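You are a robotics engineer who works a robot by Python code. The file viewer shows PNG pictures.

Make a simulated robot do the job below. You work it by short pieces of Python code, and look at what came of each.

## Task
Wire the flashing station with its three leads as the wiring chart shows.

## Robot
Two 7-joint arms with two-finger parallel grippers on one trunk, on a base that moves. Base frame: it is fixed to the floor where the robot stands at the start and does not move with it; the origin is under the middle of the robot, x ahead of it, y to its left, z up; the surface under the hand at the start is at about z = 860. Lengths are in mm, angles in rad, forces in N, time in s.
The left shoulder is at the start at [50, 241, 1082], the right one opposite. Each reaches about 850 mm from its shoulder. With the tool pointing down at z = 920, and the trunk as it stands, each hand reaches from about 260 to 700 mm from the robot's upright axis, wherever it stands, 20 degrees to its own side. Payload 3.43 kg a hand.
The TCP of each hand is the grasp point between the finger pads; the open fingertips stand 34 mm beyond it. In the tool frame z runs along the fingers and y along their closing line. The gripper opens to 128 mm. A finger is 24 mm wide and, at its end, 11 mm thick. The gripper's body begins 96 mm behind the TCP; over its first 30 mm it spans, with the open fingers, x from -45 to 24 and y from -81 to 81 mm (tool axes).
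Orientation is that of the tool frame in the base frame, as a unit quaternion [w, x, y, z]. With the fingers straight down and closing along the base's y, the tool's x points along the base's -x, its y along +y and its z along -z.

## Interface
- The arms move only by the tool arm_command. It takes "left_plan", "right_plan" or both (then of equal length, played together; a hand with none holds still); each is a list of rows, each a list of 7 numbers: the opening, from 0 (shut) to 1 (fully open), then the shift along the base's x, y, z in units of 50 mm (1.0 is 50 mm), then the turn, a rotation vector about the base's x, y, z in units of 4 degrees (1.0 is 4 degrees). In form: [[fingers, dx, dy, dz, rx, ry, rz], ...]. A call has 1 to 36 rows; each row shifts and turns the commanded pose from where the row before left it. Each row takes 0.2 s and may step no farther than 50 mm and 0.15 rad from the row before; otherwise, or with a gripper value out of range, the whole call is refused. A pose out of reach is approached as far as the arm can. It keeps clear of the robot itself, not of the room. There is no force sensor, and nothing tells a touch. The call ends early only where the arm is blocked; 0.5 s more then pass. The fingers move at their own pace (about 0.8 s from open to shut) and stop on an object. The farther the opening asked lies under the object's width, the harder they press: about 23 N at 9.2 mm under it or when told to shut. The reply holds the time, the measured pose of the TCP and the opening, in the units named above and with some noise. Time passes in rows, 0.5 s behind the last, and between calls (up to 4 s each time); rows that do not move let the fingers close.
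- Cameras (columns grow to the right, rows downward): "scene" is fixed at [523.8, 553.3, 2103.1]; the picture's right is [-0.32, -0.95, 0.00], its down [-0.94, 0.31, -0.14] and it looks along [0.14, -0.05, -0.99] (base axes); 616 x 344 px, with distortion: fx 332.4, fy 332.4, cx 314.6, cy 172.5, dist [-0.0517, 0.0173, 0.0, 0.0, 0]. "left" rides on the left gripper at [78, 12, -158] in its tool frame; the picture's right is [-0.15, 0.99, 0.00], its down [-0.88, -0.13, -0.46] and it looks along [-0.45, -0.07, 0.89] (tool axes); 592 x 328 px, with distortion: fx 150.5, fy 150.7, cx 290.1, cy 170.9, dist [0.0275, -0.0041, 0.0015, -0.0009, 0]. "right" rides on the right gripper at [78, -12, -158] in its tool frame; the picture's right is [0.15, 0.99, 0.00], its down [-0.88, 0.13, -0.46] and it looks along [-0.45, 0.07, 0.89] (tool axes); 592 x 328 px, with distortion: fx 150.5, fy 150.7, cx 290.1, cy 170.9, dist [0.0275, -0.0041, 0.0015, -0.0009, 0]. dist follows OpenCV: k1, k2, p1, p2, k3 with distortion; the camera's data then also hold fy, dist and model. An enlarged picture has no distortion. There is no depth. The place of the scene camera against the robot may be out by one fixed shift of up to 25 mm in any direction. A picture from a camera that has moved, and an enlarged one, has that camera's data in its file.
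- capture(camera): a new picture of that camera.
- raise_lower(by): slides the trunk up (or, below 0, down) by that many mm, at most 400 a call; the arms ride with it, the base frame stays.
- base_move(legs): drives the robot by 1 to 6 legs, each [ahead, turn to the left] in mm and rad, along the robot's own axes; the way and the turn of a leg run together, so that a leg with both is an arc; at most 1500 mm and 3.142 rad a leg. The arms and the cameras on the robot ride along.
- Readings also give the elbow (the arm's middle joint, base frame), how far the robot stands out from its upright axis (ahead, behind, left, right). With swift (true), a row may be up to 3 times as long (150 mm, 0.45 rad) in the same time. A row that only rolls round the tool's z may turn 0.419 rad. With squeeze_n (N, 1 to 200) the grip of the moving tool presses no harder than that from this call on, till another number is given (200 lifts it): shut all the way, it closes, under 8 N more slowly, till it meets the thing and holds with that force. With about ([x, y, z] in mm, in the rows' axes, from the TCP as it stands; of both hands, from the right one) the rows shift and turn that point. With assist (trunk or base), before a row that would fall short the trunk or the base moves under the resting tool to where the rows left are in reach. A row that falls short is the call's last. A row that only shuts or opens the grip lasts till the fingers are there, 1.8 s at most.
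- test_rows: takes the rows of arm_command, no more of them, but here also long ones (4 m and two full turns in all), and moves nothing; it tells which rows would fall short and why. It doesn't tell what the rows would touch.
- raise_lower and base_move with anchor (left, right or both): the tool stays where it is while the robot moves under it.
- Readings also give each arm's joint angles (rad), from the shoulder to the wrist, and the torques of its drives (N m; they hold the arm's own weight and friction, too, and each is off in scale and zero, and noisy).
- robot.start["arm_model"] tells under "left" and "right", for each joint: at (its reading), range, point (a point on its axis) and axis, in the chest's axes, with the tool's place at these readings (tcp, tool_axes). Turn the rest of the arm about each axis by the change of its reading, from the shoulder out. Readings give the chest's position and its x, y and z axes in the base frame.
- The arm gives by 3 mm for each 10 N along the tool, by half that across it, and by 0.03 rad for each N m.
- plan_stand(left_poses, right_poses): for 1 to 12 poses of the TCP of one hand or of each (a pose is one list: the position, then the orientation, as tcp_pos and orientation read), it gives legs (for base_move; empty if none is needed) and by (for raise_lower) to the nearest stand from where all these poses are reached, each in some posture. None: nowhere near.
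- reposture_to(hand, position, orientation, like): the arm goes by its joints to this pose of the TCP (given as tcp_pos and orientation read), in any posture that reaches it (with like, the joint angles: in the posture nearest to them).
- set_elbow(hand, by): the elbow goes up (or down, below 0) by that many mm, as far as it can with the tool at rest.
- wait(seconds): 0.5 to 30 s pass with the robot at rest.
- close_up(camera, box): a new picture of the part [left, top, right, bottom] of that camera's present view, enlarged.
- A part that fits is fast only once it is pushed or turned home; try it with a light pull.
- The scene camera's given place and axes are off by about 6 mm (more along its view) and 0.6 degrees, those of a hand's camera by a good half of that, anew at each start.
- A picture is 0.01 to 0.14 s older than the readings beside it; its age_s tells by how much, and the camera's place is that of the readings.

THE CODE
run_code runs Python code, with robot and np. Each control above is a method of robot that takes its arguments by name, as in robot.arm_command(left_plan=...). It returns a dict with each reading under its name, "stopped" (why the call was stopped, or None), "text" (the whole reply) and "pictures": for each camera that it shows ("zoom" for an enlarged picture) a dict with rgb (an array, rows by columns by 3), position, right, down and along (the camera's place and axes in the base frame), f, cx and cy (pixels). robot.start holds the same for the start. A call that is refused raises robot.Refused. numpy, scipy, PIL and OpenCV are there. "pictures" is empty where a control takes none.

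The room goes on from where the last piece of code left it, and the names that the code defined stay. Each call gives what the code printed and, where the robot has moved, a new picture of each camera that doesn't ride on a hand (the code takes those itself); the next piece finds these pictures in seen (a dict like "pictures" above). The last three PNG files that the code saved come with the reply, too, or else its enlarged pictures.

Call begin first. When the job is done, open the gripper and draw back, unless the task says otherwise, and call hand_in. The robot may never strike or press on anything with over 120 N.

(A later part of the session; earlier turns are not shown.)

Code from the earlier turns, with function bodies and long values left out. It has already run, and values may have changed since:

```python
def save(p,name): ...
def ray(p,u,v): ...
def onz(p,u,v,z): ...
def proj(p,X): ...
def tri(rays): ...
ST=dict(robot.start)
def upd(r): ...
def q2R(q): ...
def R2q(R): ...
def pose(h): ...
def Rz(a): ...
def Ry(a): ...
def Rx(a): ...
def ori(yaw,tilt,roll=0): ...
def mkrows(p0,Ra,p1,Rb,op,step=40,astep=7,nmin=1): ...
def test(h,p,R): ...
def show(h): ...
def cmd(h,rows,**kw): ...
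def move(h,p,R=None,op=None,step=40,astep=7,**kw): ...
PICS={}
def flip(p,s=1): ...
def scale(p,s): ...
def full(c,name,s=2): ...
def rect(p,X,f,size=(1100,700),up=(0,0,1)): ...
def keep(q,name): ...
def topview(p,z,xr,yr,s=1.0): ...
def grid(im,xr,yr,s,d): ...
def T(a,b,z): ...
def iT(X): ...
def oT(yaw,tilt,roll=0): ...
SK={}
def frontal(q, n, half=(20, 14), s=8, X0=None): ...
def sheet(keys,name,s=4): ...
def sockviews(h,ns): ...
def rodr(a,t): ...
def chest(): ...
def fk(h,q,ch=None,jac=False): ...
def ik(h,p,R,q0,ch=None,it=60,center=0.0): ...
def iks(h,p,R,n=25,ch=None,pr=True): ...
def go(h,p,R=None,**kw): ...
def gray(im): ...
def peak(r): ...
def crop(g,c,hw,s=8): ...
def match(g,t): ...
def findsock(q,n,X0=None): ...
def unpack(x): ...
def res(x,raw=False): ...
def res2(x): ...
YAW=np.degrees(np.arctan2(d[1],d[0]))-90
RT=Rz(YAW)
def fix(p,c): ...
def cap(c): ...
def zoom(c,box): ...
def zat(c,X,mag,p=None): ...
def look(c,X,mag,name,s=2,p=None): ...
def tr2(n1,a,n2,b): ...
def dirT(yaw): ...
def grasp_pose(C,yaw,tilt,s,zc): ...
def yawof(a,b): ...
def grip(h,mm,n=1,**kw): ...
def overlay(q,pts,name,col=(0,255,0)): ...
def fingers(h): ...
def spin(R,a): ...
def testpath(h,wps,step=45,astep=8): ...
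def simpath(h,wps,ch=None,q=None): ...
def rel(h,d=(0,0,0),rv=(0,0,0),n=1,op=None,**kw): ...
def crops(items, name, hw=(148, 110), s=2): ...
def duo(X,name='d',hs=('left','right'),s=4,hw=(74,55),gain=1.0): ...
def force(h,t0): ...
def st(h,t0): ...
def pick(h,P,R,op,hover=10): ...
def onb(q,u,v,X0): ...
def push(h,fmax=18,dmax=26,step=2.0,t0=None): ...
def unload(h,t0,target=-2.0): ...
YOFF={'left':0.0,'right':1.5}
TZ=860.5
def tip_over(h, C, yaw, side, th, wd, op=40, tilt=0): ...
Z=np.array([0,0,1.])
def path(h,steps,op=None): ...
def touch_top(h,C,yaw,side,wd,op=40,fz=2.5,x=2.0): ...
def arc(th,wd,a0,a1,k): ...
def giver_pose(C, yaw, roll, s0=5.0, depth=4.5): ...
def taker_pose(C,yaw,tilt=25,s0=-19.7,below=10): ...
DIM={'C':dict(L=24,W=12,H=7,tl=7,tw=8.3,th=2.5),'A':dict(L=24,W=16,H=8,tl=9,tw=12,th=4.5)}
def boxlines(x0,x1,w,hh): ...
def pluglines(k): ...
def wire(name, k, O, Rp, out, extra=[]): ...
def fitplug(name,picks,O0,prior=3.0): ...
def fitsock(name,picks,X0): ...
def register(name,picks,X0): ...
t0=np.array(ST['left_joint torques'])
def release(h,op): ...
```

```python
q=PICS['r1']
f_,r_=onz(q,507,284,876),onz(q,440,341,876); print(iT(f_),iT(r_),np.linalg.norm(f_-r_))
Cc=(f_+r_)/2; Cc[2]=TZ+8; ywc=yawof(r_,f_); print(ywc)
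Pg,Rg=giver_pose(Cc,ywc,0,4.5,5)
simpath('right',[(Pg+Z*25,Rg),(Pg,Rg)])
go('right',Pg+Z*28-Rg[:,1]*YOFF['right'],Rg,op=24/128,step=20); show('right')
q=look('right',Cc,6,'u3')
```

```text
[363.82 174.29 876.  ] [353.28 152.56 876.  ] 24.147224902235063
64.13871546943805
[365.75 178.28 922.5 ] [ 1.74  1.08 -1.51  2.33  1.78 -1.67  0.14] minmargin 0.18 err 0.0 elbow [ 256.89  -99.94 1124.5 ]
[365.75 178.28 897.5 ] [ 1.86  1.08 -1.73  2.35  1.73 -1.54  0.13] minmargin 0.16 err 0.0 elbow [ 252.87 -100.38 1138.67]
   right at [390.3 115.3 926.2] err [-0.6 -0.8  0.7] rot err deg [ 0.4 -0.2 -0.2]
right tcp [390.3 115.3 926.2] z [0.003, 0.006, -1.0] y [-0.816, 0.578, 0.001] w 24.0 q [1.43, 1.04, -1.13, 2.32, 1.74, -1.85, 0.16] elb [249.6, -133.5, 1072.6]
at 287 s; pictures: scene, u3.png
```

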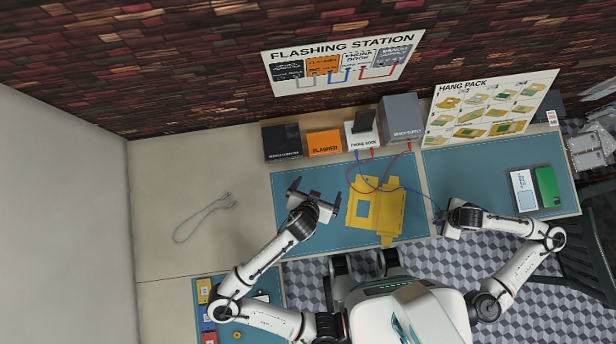

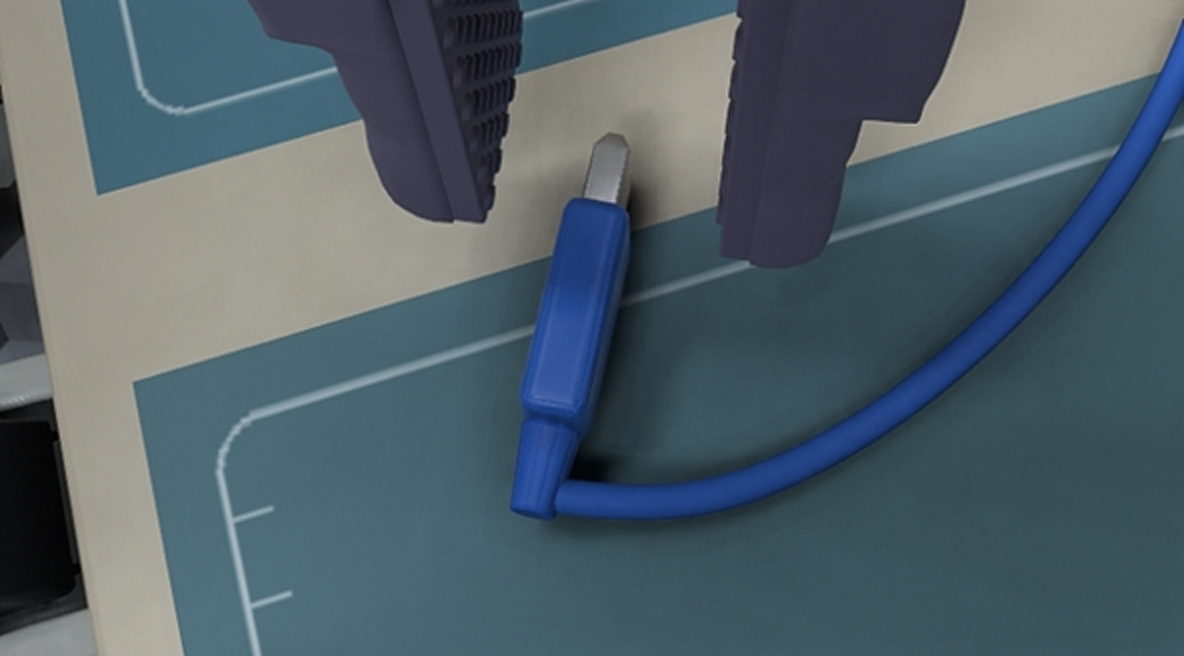

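```python
f_,r_=onz(q,598,202,876),onz(q,552,404,876); print(iT(f_),iT(r_),np.linalg.norm(f_-r_))
Cc=(f_+r_)/2; Cc[2]=TZ+8; ywc=yawof(r_,f_); print(ywc)
Pg,Rg=giver_pose(Cc,ywc,0,4.5,5)
pick('right',Pg-Rg[:,1]*YOFF['right'],Rg,22,hover=16)
rel('right',[0,0,70],n=5)
H=T(470,450,1010)
go('right',*giver_pose(T(410,290,1000),30,35,4.5,5),step=15,astep=5)
go('left',T(480,640,1090),oT(0,25),op=34/128)
go('right',*giver_pose(H,0,90,4.5,5),step=15,astep=5); show('right')
look('left',T(480,380,930),2,'l1')
```

```text
[363.38 175.52 876.  ] [351.51 154.33 876.  ] 24.28471686997063
60.74172621439746
err [ 0.47  0.14 -0.8 ]
   [367.26 178.8  896.7 ] F [-2.11 -1.49  2.29] tilt -0.4 w 22.0
   [367.28 178.7  896.7 ] F [-2.1  -0.71  2.21] tilt -0.4 w 6.8
   right at [ 473.1  210.7 1023.9] err [0.4 0.4 0.1] rot err deg [ 0.2 -0.2  0.1]
   left at [ 577.5  554.4 1090.2] err [0.5 0.2 0.2] rot err deg [ 0.1  0.2 -0.2]
   right at [ 547.6  337.4 1009.7] err [-0.5  0.4 -0.3] rot err deg [0.1 0.2 0.3]
right tcp [ 547.6  337.4 1009.7] z [0.157, 0.988, 0.001] y [0.004, -0.002, 1.0] w 6.8 q [0.92, 0.76, -0.99, 1.85, 2.46, -0.7, 0.34] elb [279.2, -83.3, 953.9]
at 298 s; pictures: scene, l1.png
```

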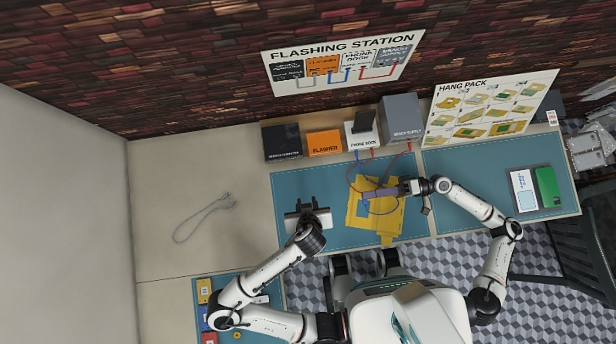

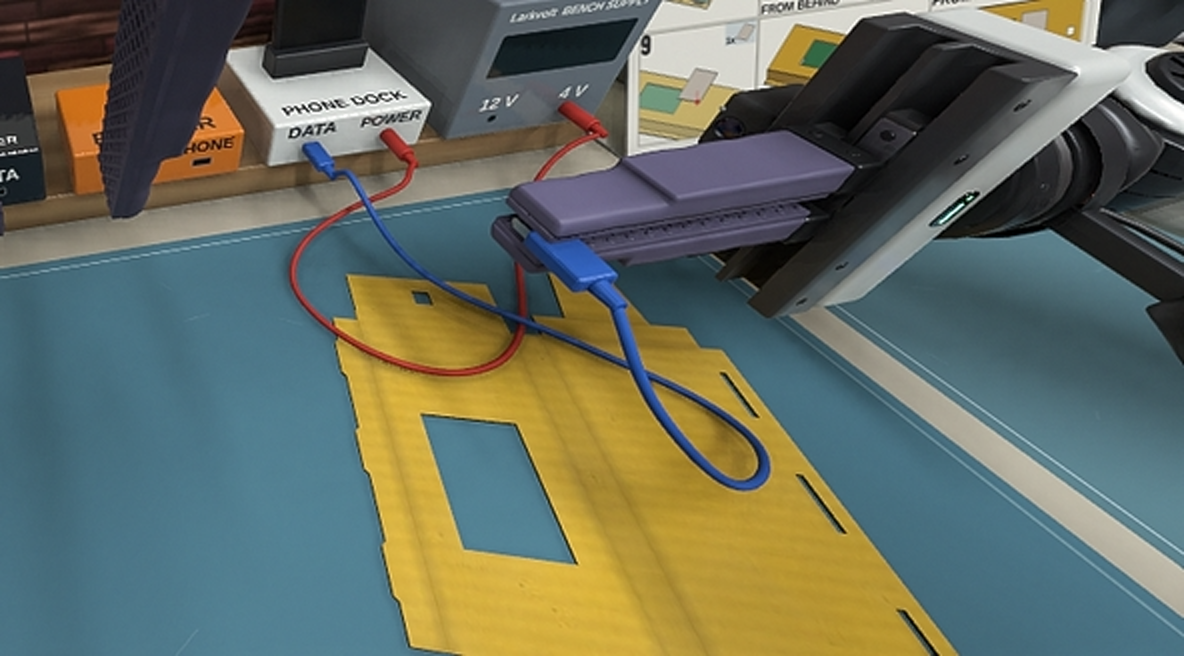

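```python
Pk,Rk=taker_pose(H,0)
go('left',T(445,500,1090),Rk,op=34/128); go('left',Pk+Z*35,Rk,step=20)
duo(H,gain=1.2,s=2,hw=(148,130))
```

```text
left at [ 519.7  421.3 1088.3] err [-0.1 -0.3 -1.7] rot err deg [-0.1  0.2 -0. ]
   left at [ 513.4  371.5 1072. ] err [-0.2 -0.5  1.1] rot err deg [-0.1 -0.  -0. ]
at 300 s; pictures: scene, d.png
```

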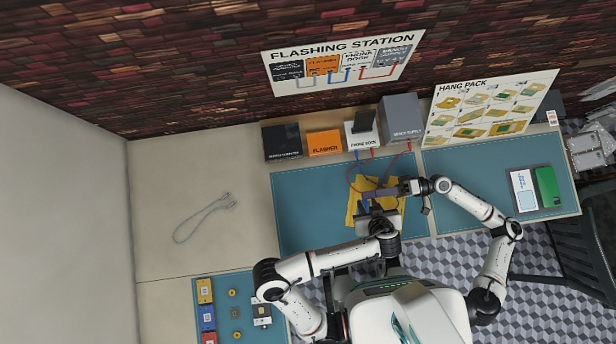

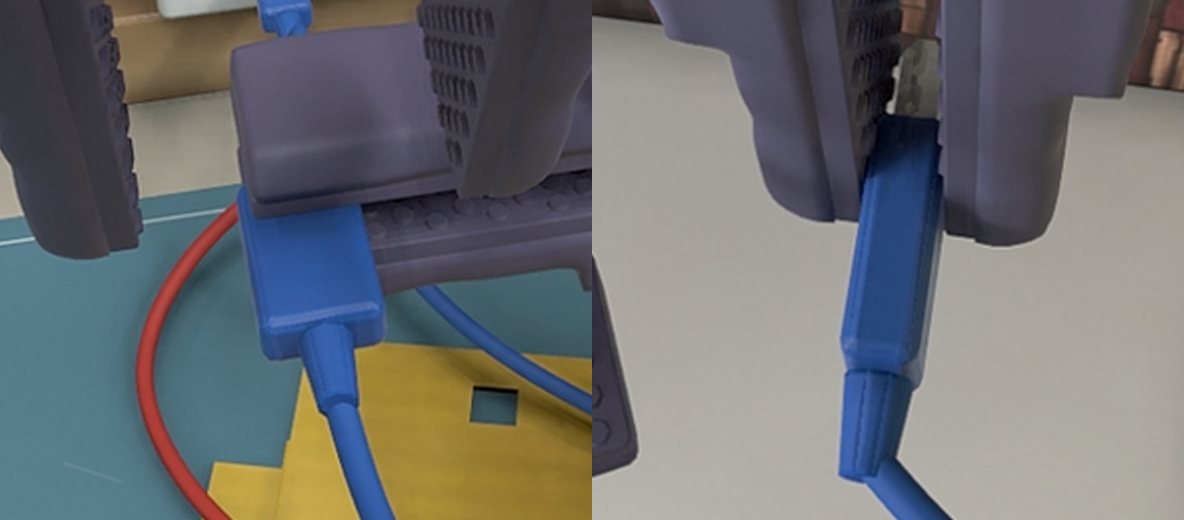

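```python
X1=tr2('d0',(340,408),'d1',(860,474)); X2=tr2('d0',(381,308),'d1',(843,352))
tp,tR=pose('right'); print('expected middle',iT(tp+tR@[16.5,YOFF['right'],29]))
Hm=(X1+22*dirT(0)+X2+T(11.5,7.5,-3.5))/2; print(iT(Hm))
Pk,Rk=taker_pose(Hm-2.5*dirT(0),0)
move('left',Pk,Rk,op=30/128,step=8)
duo(H,gain=1.2,s=2,hw=(148,130))
```

```text
[ 447.07  448.13 1008.92] [0.47, 0.47]
[ 457.68  441.07 1012.33] [0.15, 0.15]
expected middle [ 469.41  450.47 1010.76]
[ 469.13  448.35 1008.88]
   left at [ 510.7  372.3 1034.4] err [ 0.7  1.4 -0.4] rot err deg [ 0.  -0.1  0. ]
at 302 s; pictures: scene, d.png
```

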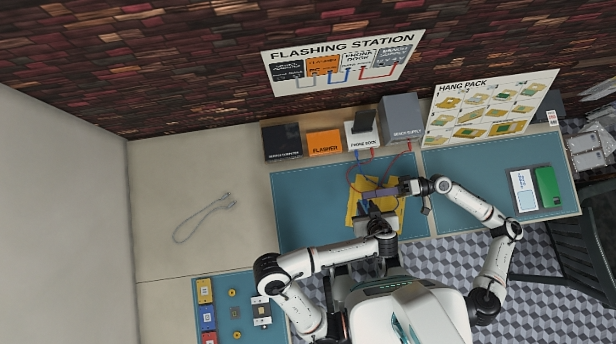

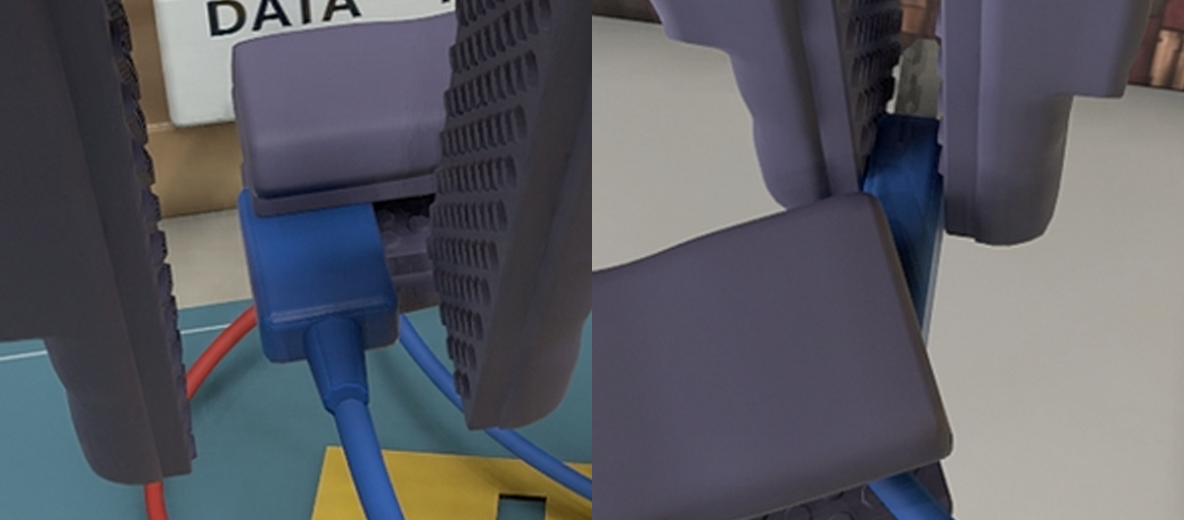

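```python
rel('left',RT@np.array([0.5,-2.0,-1.0]))
tl0=np.array(ST['left_joint torques']); tr0=np.array(ST['right_joint torques'])
grip('left',0); st('left',tl0); st('right',tr0)
assert 14<ST['left_gripper_width']<17
grip('right',28)
rel('right',RT@np.array([6,-6,0]),n=2); rel('right',RT@np.array([20,-70,10]),n=4)
OB=(T(555,290,1035),oT(76,58))
go('right',T(520,290,1040),OB[1],step=25); go('right',*OB,op=1.0); show('right')
Pk,Rk=taker_pose(SK['FPH']-(21+16)*dirT(0)+Z*0.5,0)
go('left',T(540,530,990),Rk,step=15); go('left',T(590,518,950),Rk,step=15); go('left',Pk,Rk,step=10)
duo(SK['FPH']-21*dirT(0),gain=1.3,s=3,hw=(99,100))
```

```text
[ 444.24  447.95 1034.4 ] F [ 1.14 -1.08 -0.49] tilt 25.0 w 15.1
   [ 486.12  421.15 1009.2 ] F [-0.66 -0.97  0.34] tilt -86.1 w 6.8
   right at [ 558.6  201.2 1039. ] err [-1.4 -1.1 -1. ] rot err deg [ 0.1 -0.   0.2]
   right at [ 596.   196.9 1036.4] err [1.5 0.3 1.4] rot err deg [-0.3  0.3 -0.4]
right tcp [ 596.   196.9 1036.4] z [0.337, 0.774, -0.535] y [-0.916, 0.401, 0.003] w 119.9 q [1.13, 0.84, -0.72, 1.75, 1.88, -1.24, -0.55] elb [283.1, -106.1, 1014.0]
   left at [619.  435.  990.9] err [ 0.6 -0.9  0.9] rot err deg [-0.1 -0.  -0. ]
   left at [666.5 417.5 949.5] err [ 0.7  1.5 -0.5] rot err deg [ 0.1 -0.   0. ]
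   left at [679.3 411.  933.9] err [-0.6 -0.5  0.7] rot err deg [ 0.1 -0.   0. ]
at 315 s; pictures: scene, d.png
```

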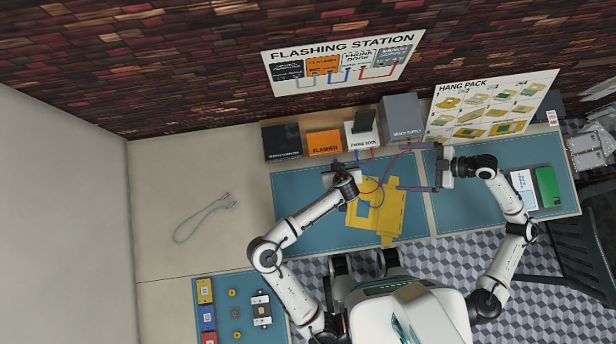

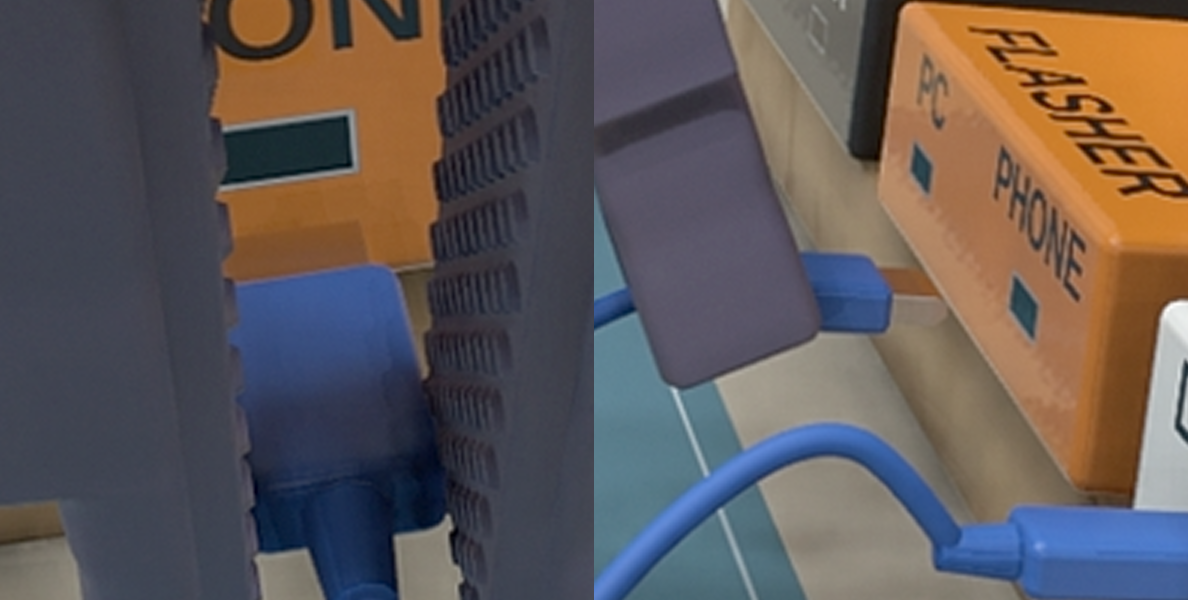

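```python
register('d',[(0,(351,142),(0,-6.6,0)),(1,(1023,307),(0,0,0))],SK['FPH'])
def Apicks(o_ftr,b_ftr,b_fbr,b_ftl,o_rtr=None,o_rbr=None,o_rbl=None,o_tip=None,b_tip=None):
    L=[(0,o_ftr,(-.3,-7.7,3.7)),(1,b_ftr,(-.3,-7.7,3.7)),(1,b_fbr,(-.3,-7.7,-3.7)),(1,b_ftl,(-.3,7.7,3.7)),(0,o_rtr,(-23.7,-7.7,3.7)),(0,o_rbr,(-23.7,-7.7,-3.7)),(0,o_rbl,(-23.7,7.7,-3.7)),(0,o_tip,(7.6,-6,2.25)),(1,b_tip,(7.6,-6,2.25))]
    return [l for l in L if l[1] is not None]
O,Rp=fitplug('d',Apicks((393,265),(893,292),(888,333),(870,256),(439,462),(444,524),(258,553),(362,223),(939,297)),SK['FPH']-25*dirT(0))
print(iT(SK['FPH']-(O+Rp@[9,0,0])))
wire('d','A',O,Rp,'w',[SK['FPH'],SK['FPC']])
```

```text
cam 0 shift [-0.15  0.98 -0.35]
cam 1 shift [-0.32  0.05 -0.16]
O [641.85 516.38 907.06] roll,pitch,yaw [-1.   -2.48 -0.18] res mm [ 0.09 -0.37 -0.2  -0.13 -0.02  0.84 -0.25 -0.03  0.21 -0.44  0.25  0.1  -0.71  0.28 -0.1  -0.44 -0.08 -0.01]
[13.99 -0.55 -0.68]
at 315 s; pictures: w.png
```

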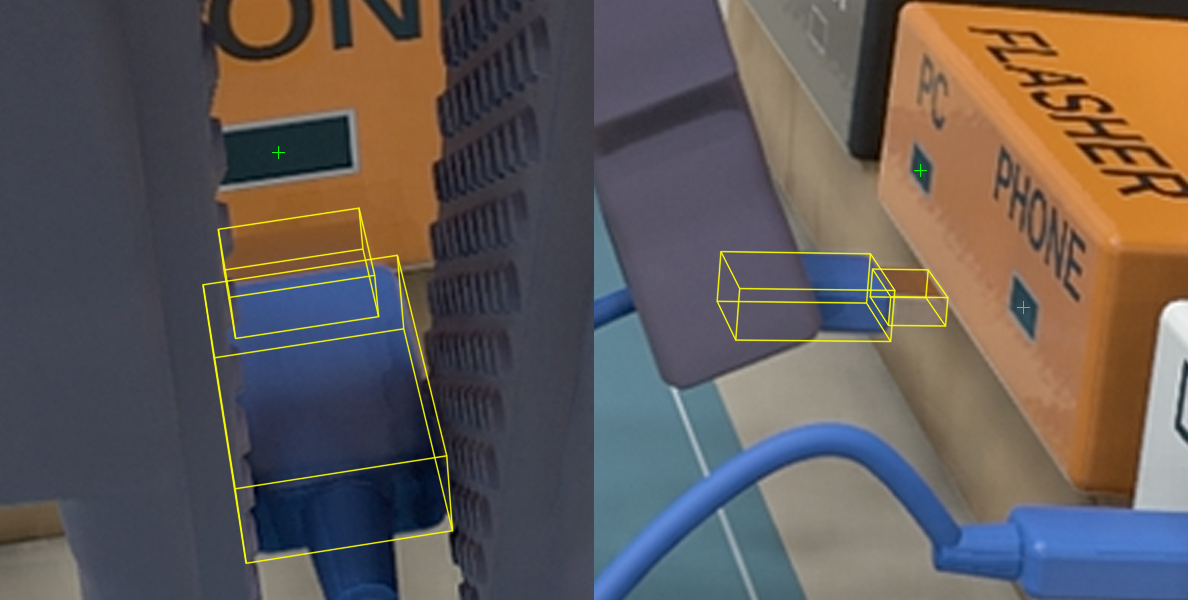

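```python
DIM['A'].update(W=15.5,H=7.5)
def Apicks(o_ftr,b_ftr,b_fbr,b_ftl,o_rtr=None,o_rbr=None,o_rbl=None,o_tip=None,b_tip=None):
    w,hh=7.35,3.35
    L=[(0,o_ftr,(-.3,-w,hh)),(1,b_ftr,(-.3,-w,hh)),(1,b_fbr,(-.3,-w,-hh)),(1,b_ftl,(-.3,w,hh)),(0,o_rtr,(-23.7,-w,hh)),(0,o_rbr,(-23.7,-w,-hh)),(0,o_rbl,(-23.7,w,-hh)),(0,o_tip,(7.6,-6,2.25)),(1,b_tip,(7.6,-6,2.25))]
    return [l for l in L if l[1] is not None]
rel('left',RT@np.array([11.3,-0.5,-0.6]),n=5); print(ST['right_gripper_width'])
duo(SK['FPH']-6*dirT(0),gain=1.3,s=5,hw=(59,50))
```

```text
128.1
at 317 s; pictures: scene, d.png
```

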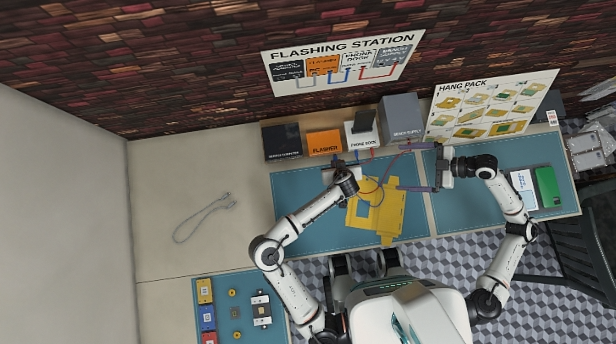

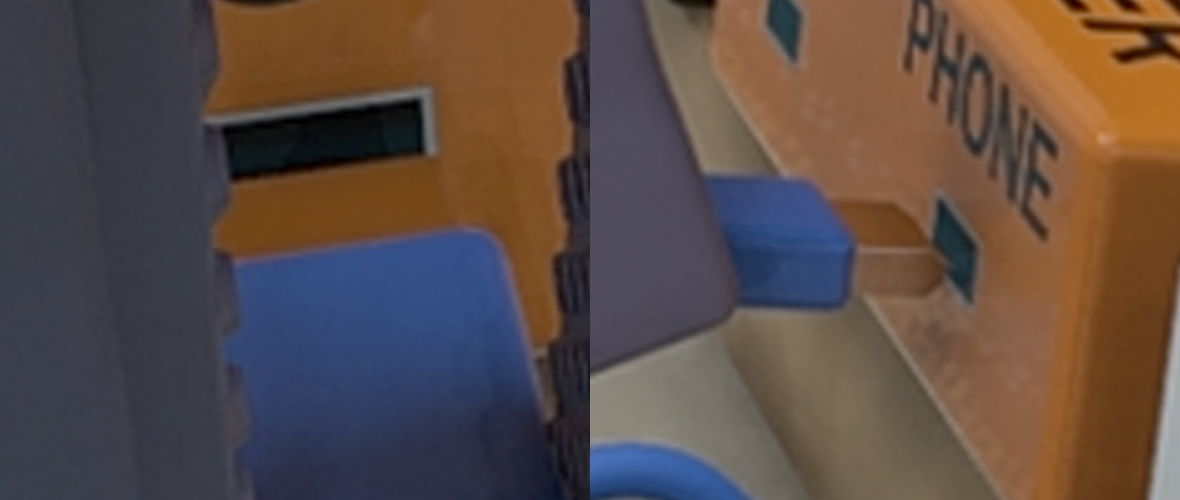

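```python
register('d',[(0,(420,97),(0,-6.6,2.75)),(1,(956,249),(0,0,0))],SK['FPH'])
O,Rp=fitplug('d',Apicks((495,226),(853,241),(846,307),(815,180),o_tip=(436,156),b_tip=(932,249)),SK['FPH']-12*dirT(0),prior=0.7)
e=iT(SK['FPH']-(O+Rp@[9,0,0])); print(e)
wire('d','A',O,Rp,'w',[SK['FPH']])
assert np.abs(e[1:]).max()<1.5
rel('left',RT@np.array([max(e[0]-1.7,0),e[1],e[2]]),n=2)
t0=np.array(ST['left_joint torques'])
push('left',fmax=5,dmax=6,step=1.5,t0=t0)
duo(SK['FPH']-6*dirT(0),gain=1.3,s=5,hw=(59,50))
```

```text
cam 0 shift [-0.55  0.97 -0.89]
cam 1 shift [-0.72  0.15 -0.28]
O [652.5  514.83 907.01] roll,pitch,yaw [ 0.08 -0.02 -0.03] res mm [-0.27 -0.01  0.15 -0.17 -0.07  0.25 -0.16 -0.04  0.24 -0.11 -0.    0.05]
[ 3.34  0.98 -0.25]
1.5   [618.91 514.4  932.2 ] F [-0.03  0.04  0.62] tilt 25.0 w 15.1
3.0   [619.44 514.29 932.2 ] F [ 1.06 -0.32  0.59] tilt 25.0 w 15.1
4.5   [619.56 516.03 932.5 ] F [-0.47  1.47  2.24] tilt 25.0 w 15.1
6.0   [620.03 516.21 932.6 ] F [3.23 1.19 0.95] tilt 24.8 w 15.1
at 320 s; pictures: scene, w.png, d.png
```

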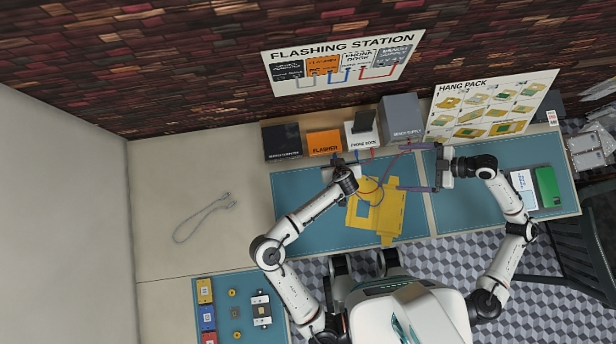

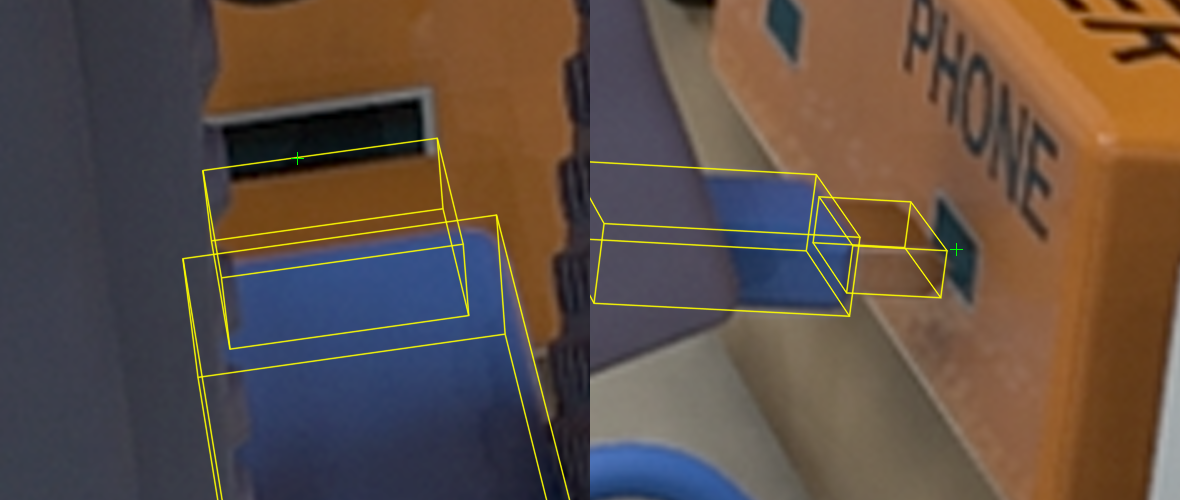

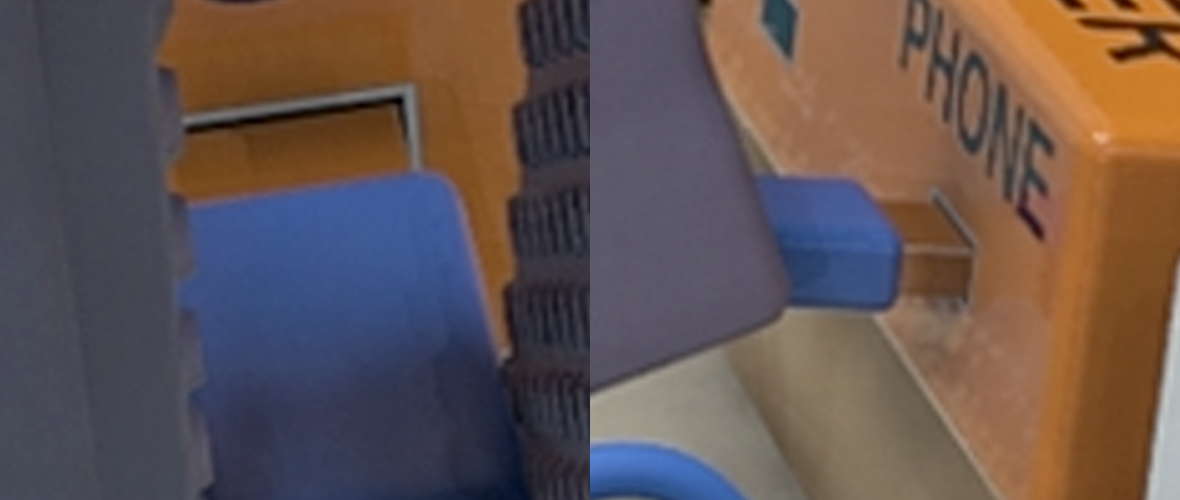

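```python
push('left',fmax=18,dmax=20,step=2,t0=t0)
duo(SK['FPH']-8*dirT(0),gain=1.3,s=4,hw=(74,60))
```

```text
2   [621.33 515.1  932.2 ] F [4.92 1.08 1.03] tilt 24.8 w 15.1
4   [622.8  513.52 932.3 ] F [ 8.28 -0.58  0.25] tilt 24.4 w 15.1
6   [624.42 514.8  932.8 ] F [10.88 -1.41 -0.25] tilt 24.4 w 15.1
8   [625.72 515.52 933.6 ] F [ 8.95 -1.39 -0.21] tilt 24.5 w 15.1
10   [626.69 515.17 931.6 ] F [ 9.18 -1.33  0.1 ] tilt 24.5 w 15.1
12   [626.69 515.17 931.6 ] F [14.36 -2.47 -2.06] tilt 24.4 w 15.1
14   [626.9 515.1 931.9] F [18.19 -3.19 -0.97] tilt 23.9 w 15.1
at 324 s; pictures: scene, d.png
```

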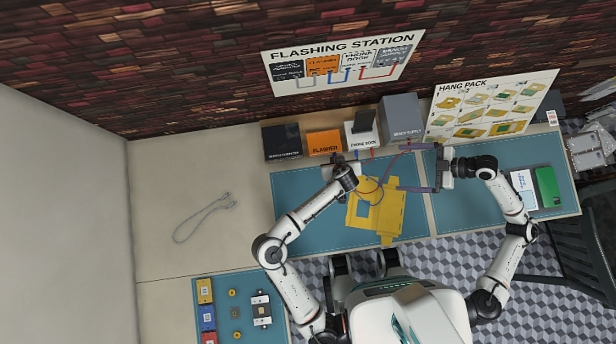

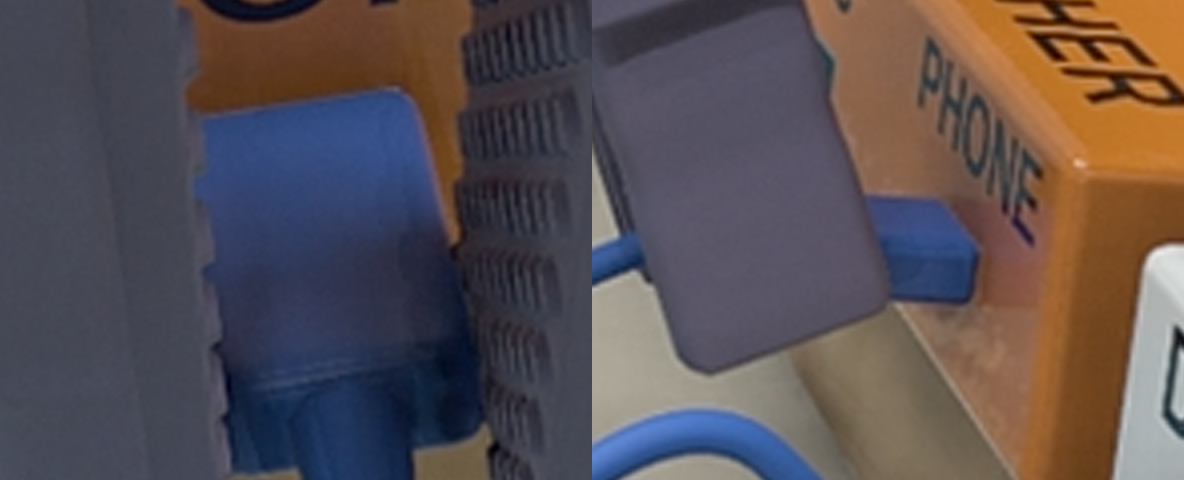

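```python
unload('left',t0); release('left',32)
duo(SK['FPH']-20*dirT(0),gain=1.2,s=2,hw=(148,110))
go('right',T(470,250,1080),oT(40,30))
go('left',T(480,640,1080),oT(0,20),op=1.0)
def chest_at(a,b,phi,z=1094): return (T(a,b,z),Rz(YAW+phi))
G1=T(534.7,927.2,868.5); G2=T(569.5,947,868.5)
for a,b,phi in ((55,510,15),(55,530,20),(55,520,10)):
    ch=chest_at(a,b,phi); print('---',a,b,phi)
    H=T(480,640,1010)
    ql=np.array(ST['left_joint angles']); qr=np.array(ST['right_joint angles'])
    for nm,(p_,R_) in (('pick',giver_pose(G2,-60,0)),('mid',giver_pose(T(500,800,1000),-30,-40)),('give',giver_pose(H,0,-90)),('obs',(T(570,850,1020),oT(-76,60)))):
        ql,e,m_,el=ik('left',p_,R_,ql,ch,center=0.15); print(nm,np.round(ql,2),'%.1f %.2f'%(e,m_),iT(el))
    for nm,(p_,R_) in (('take',taker_pose(H,0)),('FPC',taker_pose(SK['FPC']-12*dirT(0),0)),('CD',taker_pose(SK['CD']-12*dirT(0),0))):
        qr,e,m_,el=ik('right',p_,R_,qr,ch,center=0.15); print(nm,np.round(qr,2),'%.1f %.2f'%(e,m_),iT(el))
```

```text
[626.69 515.17 931.5 ] F [ 4.03 -0.46  1.8 ] tilt 24.7 w 15.1
   [626.59 515.15 931.4 ] F [1.27 0.45 2.06] tilt 24.8 w 15.1
   [626.49 515.14 931.3 ] F [-0.2   0.73  2.43] tilt 24.9 w 15.1
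   [626.47 515.23 931.2 ] F [-1.77  1.31  2.76] tilt 25.2 w 15.1
   [626.36 515.32 931.1 ] F [-4.05  2.26  3.12] tilt 25.3 w 15.1
   right at [ 503.3  171.  1079.8] err [-0.9  0.1 -0.2] rot err deg [-0.  -0.6 -0.1]
   left at [ 576.8  554.3 1079.6] err [-0.2  0.1 -0.4] rot err deg [-0.2 -0.3 -0.2]
--- 55 510 15
pick [ 1.75  0.49 -1.82  0.9   1.79 -1.54 -0.92] 0.0 0.47 [ 277.97  951.48 1138.78]
mid [ 1.8   0.32 -1.75  0.54  2.43 -2.01 -0.37] 7.3 0.00 [ 304.37  906.69 1159.67]
give [ 0.94  0.61 -0.81  1.43  2.5  -1.29  0.25] 0.0 0.36 [210.19 972.95 950.16]
obs [ 1.33  0.64 -0.8   0.93  2.06 -1.66 -1.22] 0.0 0.34 [ 240.6   988.82 1045.8 ]
take [ 2.15  0.1  -1.63  1.72  1.72 -1.61  1.85] 0.0 0.39 [ 420.77  346.43 1262.11]
FPC [ 1.87  0.32 -1.81  1.53  1.42 -1.39  1.48] 0.0 0.61 [ 464.97  288.03 1177.36]
CD [ 1.81  0.04 -1.76  1.19  1.42 -1.43  1.43] 0.0 0.44 [ 456.15  376.19 1162.69]
--- 55 530 20
pick [ 1.72  0.29 -1.79  0.75  1.8  -1.55 -0.95] 0.0 0.45 [ 277.47  941.86 1134.81]
mid [ 1.76  0.01 -1.68  0.15  2.32 -2.01 -0.49] 43.7 0.00 [ 312.06  861.12 1151.16]
give [ 0.98  0.44 -0.84  1.34  2.43 -1.31  0.27] 0.0 0.43 [210.24 968.83 945.58]
obs [ 1.37  0.47 -0.84  0.84  2.03 -1.65 -1.24] 0.0 0.35 [ 238.54  989.82 1051.6 ]
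take [ 2.18  0.25 -1.66  1.87  1.75 -1.62  1.92] 0.0 0.38 [ 440.55  351.69 1267.07]
FPC [ 1.9   0.51 -1.83  1.69  1.4  -1.42  1.53] 0.0 0.59 [ 481.28  285.01 1178.58]
CD [ 1.84  0.24 -1.79  1.4   1.42 -1.44  1.52] 0.0 0.57 [ 480.88  371.65 1171.62]
--- 55 520 10
pick [ 1.78  0.66 -1.84  1.08  1.78 -1.53 -0.82] 0.0 0.48 [ 281.41  980.92 1142.72]
mid [ 1.81  0.54 -1.69  0.82  2.4  -1.95 -0.23] 0.0 0.06 [ 303.16  951.77 1157.64]
give [ 0.87  0.74 -0.77  1.55  2.53 -1.21  0.25] 0.0 0.33 [216.13 994.86 950.72]
obs [ 1.23  0.79 -0.72  1.11  2.07 -1.62 -1.14] 0.0 0.38 [ 241.86 1011.74 1031.19]
take [ 2.13  0.04 -1.61  1.68  1.7  -1.6   1.79] 0.0 0.41 [ 404.24  343.21 1258.82]
FPC [ 1.85  0.23 -1.78  1.45  1.42 -1.38  1.42] 0.0 0.63 [ 446.38  292.42 1173.66]
CD [ 1.78 -0.06 -1.73  1.11  1.41 -1.42  1.36] 0.0 0.34 [ 436.67  381.55 1156.53]
at 333 s; pictures: scene, d.png
```

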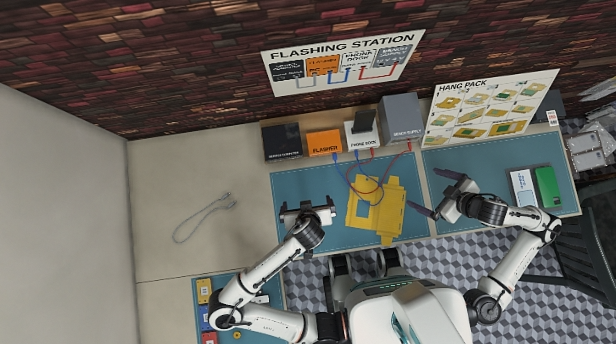

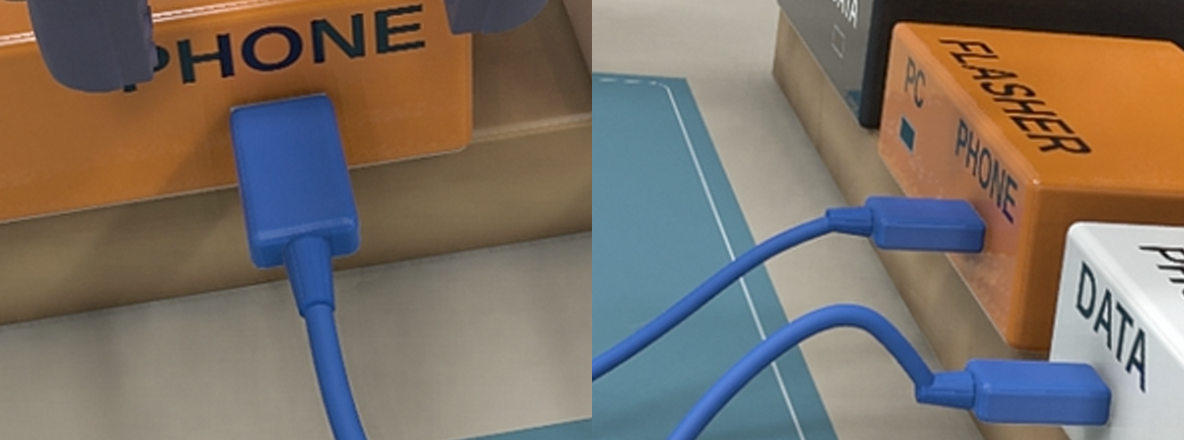

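```python
go('left',T(430,600,1100),oT(0,15))
r=upd(robot.raise_lower(by=110))
x,y,hd=ST['robot x, y, heading']; tg=T(55,515,0)
ang=np.arctan2(tg[1]-y,tg[0]-x); print(ang,hd,np.hypot(tg[1]-y,tg[0]-x))
r=upd(robot.base_move(legs=[[0,float(ang-hd)]])); print(r['stopped'],r['robot x, y, heading'])
```

```text
left at [ 520.4  523.4 1101.3] err [-0.8  0.6  1.3] rot err deg [ 0.1 -0.   0.3]
1.3354191073115402 -0.167 110.52514294060077
None [111.2, 395.8, 1.33]
at 340 s; pictures: scene
```

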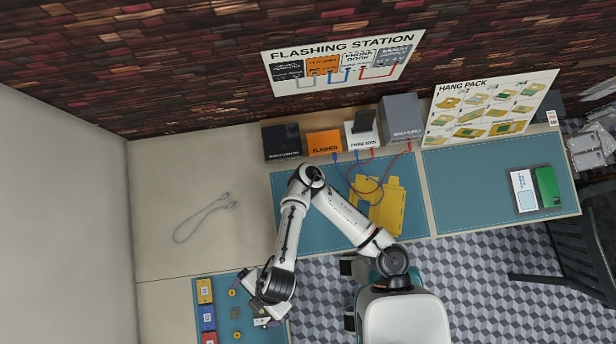

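```python
r=upd(robot.base_move(legs=[[107,0]])); print(r['stopped'],r['robot x, y, heading'])
if not r['stopped']:
    r=upd(robot.base_move(legs=[[0,float(np.radians(YAW+12)-ST['robot x, y, heading'][2])]])); print(r['stopped'],r['robot x, y, heading'])
r=upd(robot.raise_lower(by=-70)); print(iT(chest()[0]))
show('left'); show('right')
```

```text
None [139.5, 501.1, 1.331]
None [139.8, 493.8, 0.051]
[  55.05  512.4  1127.7 ]
left tcp [ 509.2  711.  1141.4] z [0.257, 0.017, -0.966] y [-0.059, 0.998, 0.002] w 127.5 q [2.49, 0.83, -1.79, 1.99, 2.08, -1.65, 1.14] elb [302.7, 962.5, 1303.1]
right tcp [ 568.1  362.8 1120.5] z [0.373, 0.343, -0.862] y [-0.685, 0.729, -0.006] w 128.1 q [1.63, 0.87, -0.91, 2.08, 1.69, -1.71, 0.53] elb [421.3, 40.2, 1154.6]
at 347 s; pictures: scene
```

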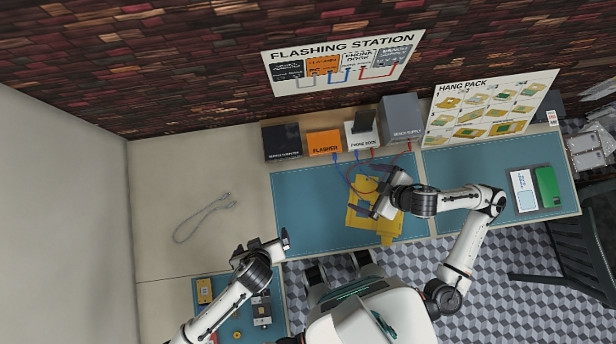

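```python
go('right',T(470,420,1120),oT(10,25),op=34/128)
Pg,Rg=giver_pose(G1,-60.5,0,4.5,5)
go('left',Pg+Z*120,Rg,op=24/128)
go('left',Pg+Z*28,Rg,step=20); show('left')
q=look('left',G1,6,'u3')
```

```text
right at [ 532.   338.4 1120.5] err [ 0.4 -0.3  0.5] rot err deg [ 0.1 -0.1  0.3]
   left at [ 681.   814.4 1018.5] err [-2.   1.1  1. ] rot err deg [ 0.1 -0.1  0.1]
   left at [684.4 813.8 925.4] err [ 1.4  0.5 -0.1] rot err deg [0.  0.  0.1]
left tcp [684.4 813.8 925.4] z [0.0, 0.0, -1.0] y [0.938, 0.348, 0.0] w 24.3 q [1.84, 0.69, -1.92, 1.27, 1.82, -1.46, -0.74] elb [411.0, 933.3, 1187.8]
at 353 s; pictures: scene, u3.png
```

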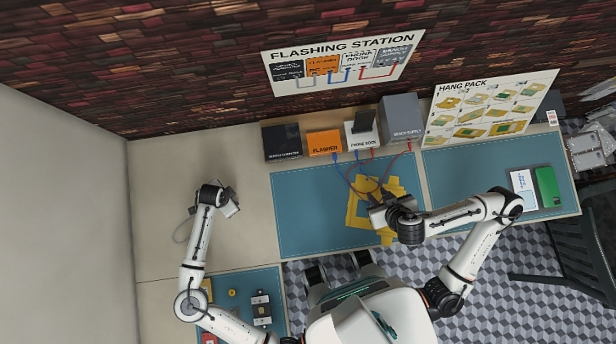

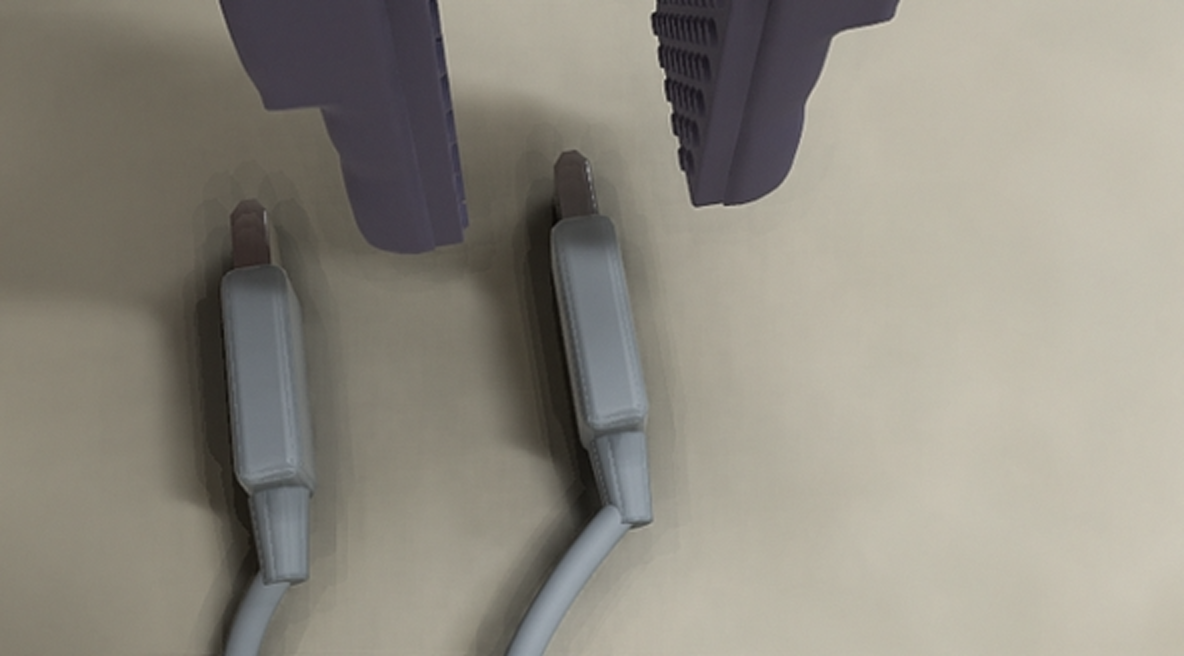

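```python
f_,r_=onz(q,582,218,876),onz(q,616,420,876); print(iT(f_),iT(r_),np.linalg.norm(f_-r_))
Cc=(f_+r_)/2; Cc[2]=TZ+8; ywc=yawof(r_,f_); print(ywc)
Pg,Rg=giver_pose(Cc,ywc,0,4.5,5)
pick('left',Pg-Rg[:,1]*YOFF['left'],Rg,22,hover=16)
rel('left',[0,0,70],n=5)
H=T(490,680,1040)
W=[giver_pose(T(490,800,1010),-15,-35,4.5,5),giver_pose(H,0,-90,4.5,5)]
simpath('left',W); testpath('left',W)
```

```text
[539.85 916.87 876.  ] [527.69 938.36 876.  ] 24.69789323273499
-60.4980397382897
err [ 1.55  0.15 -0.9 ]
   [543.4  913.65 896.6 ] F [-0.53  0.12  0.84] tilt -0.1 w 22.1
   [543.38 913.75 896.5 ] F [ 0.47 -0.43  0.42] tilt -0.1 w 7.1
[ 510.24  811.8  1033.76] [ 1.81  0.71 -1.66  1.15  2.33 -1.69  0.05] minmargin 0.29 err 0.0 elbow [ 251.65  992.14 1185.65]
[ 506.5  709.  1040. ] [ 0.9   0.69 -0.73  1.37  2.52 -1.38  0.22] minmargin 0.33 err 0.0 elbow [213.35 984.62 986.31]
16 every row is in reach
at 357 s; pictures: scene
```

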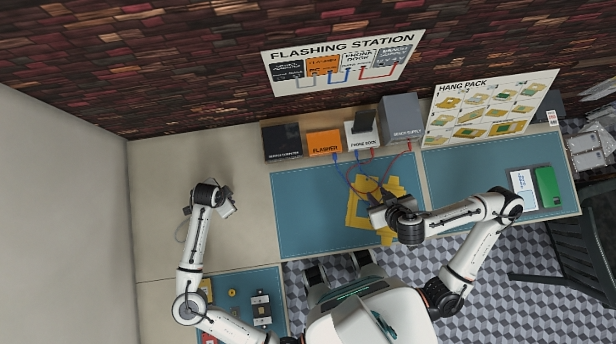

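```python
for w in W: go('left',*w,step=15,astep=5)
show('left')
Pk,Rk=taker_pose(H,0)
go('right',T(465,600,1130),Rk,op=34/128); go('right',Pk+Z*35,Rk,step=20); show('right')
HS=('right','left')
duo(H,hs=HS,gain=1.2,s=2,hw=(148,130))
```

```text
left at [ 633.9  719.  1033.3] err [-0.6  0.2 -0.5] rot err deg [-0.4  0.  -0. ]
   left at [ 615.4  618.7 1041.6] err [1.1 0.7 1.6] rot err deg [0.3 0.1 0.1]
left tcp [ 615.4  618.7 1041.6] z [-0.159, -0.987, -0.006] y [-0.001, 0.006, -1.0] w 7.1 q [0.97, 0.74, -0.87, 1.37, 2.62, -1.35, 0.16] elb [371.8, 948.1, 1005.4]
   right at [ 555.7  518.  1129.3] err [-0.   0.9 -0.7] rot err deg [-0.  -0.1 -0.2]
   right at [ 569.9  595.7 1100.3] err [-0.5 -0.1 -0.6] rot err deg [-0.1 -0.  -0.3]
right tcp [ 569.9  595.7 1100.3] z [0.417, -0.072, -0.906] y [0.166, 0.986, -0.002] w 33.9 q [2.12, -0.07, -1.54, 1.45, 1.68, -1.7, 1.72] elb [459.6, 312.3, 1289.3]
at 366 s; pictures: scene, d.png
```

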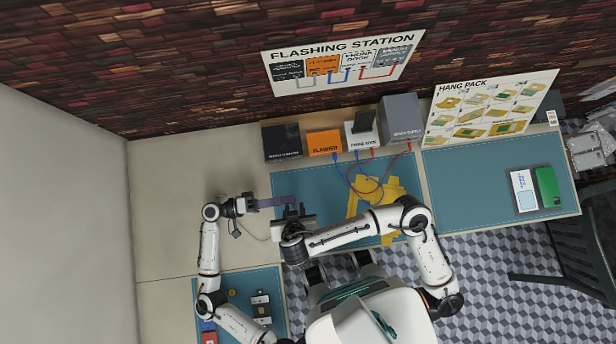

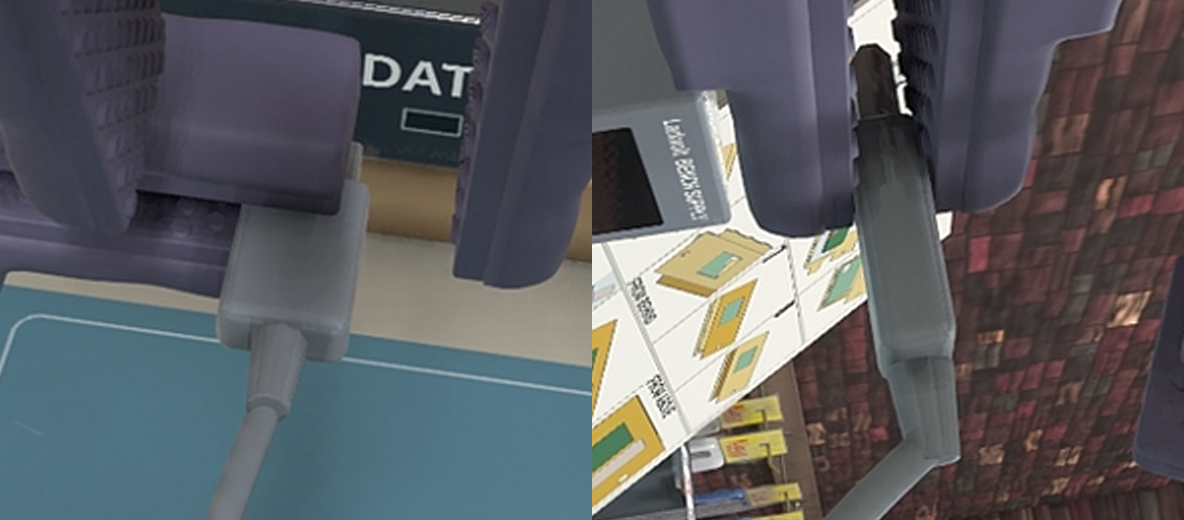

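```python
X1=tr2('d0',(267,409),'d1',(940,460)); X2=tr2('d0',(220,310),'d1',(954,337))
tp,tR=pose('left'); print('expected middle',iT(tp+tR@[16.5,YOFF['left'],29]))
Hm=(X1+22*dirT(0)+X2+T(11.5,-7.4,-3.4))/2; print(iT(Hm))
Pk,Rk=taker_pose(Hm-2.5*dirT(0),0)
move('right',Pk-Rk[:,1]*YOFF['right'],Rk,op=30/128,step=8)
duo(H,hs=HS,gain=1.2,s=2,hw=(148,130))
```

```text
[ 467.01  680.18 1041.34] [1.16, 1.16]
[ 477.7   687.69 1044.5 ] [0.99, 0.99]
expected middle [ 491.3   681.3  1041.33]
[ 489.11  680.24 1041.22]
   right at [ 567.2  595.7 1065.9] err [ 0.3  0.6 -1.2] rot err deg [0.1 0.2 0.1]
at 367 s; pictures: scene, d.png
```

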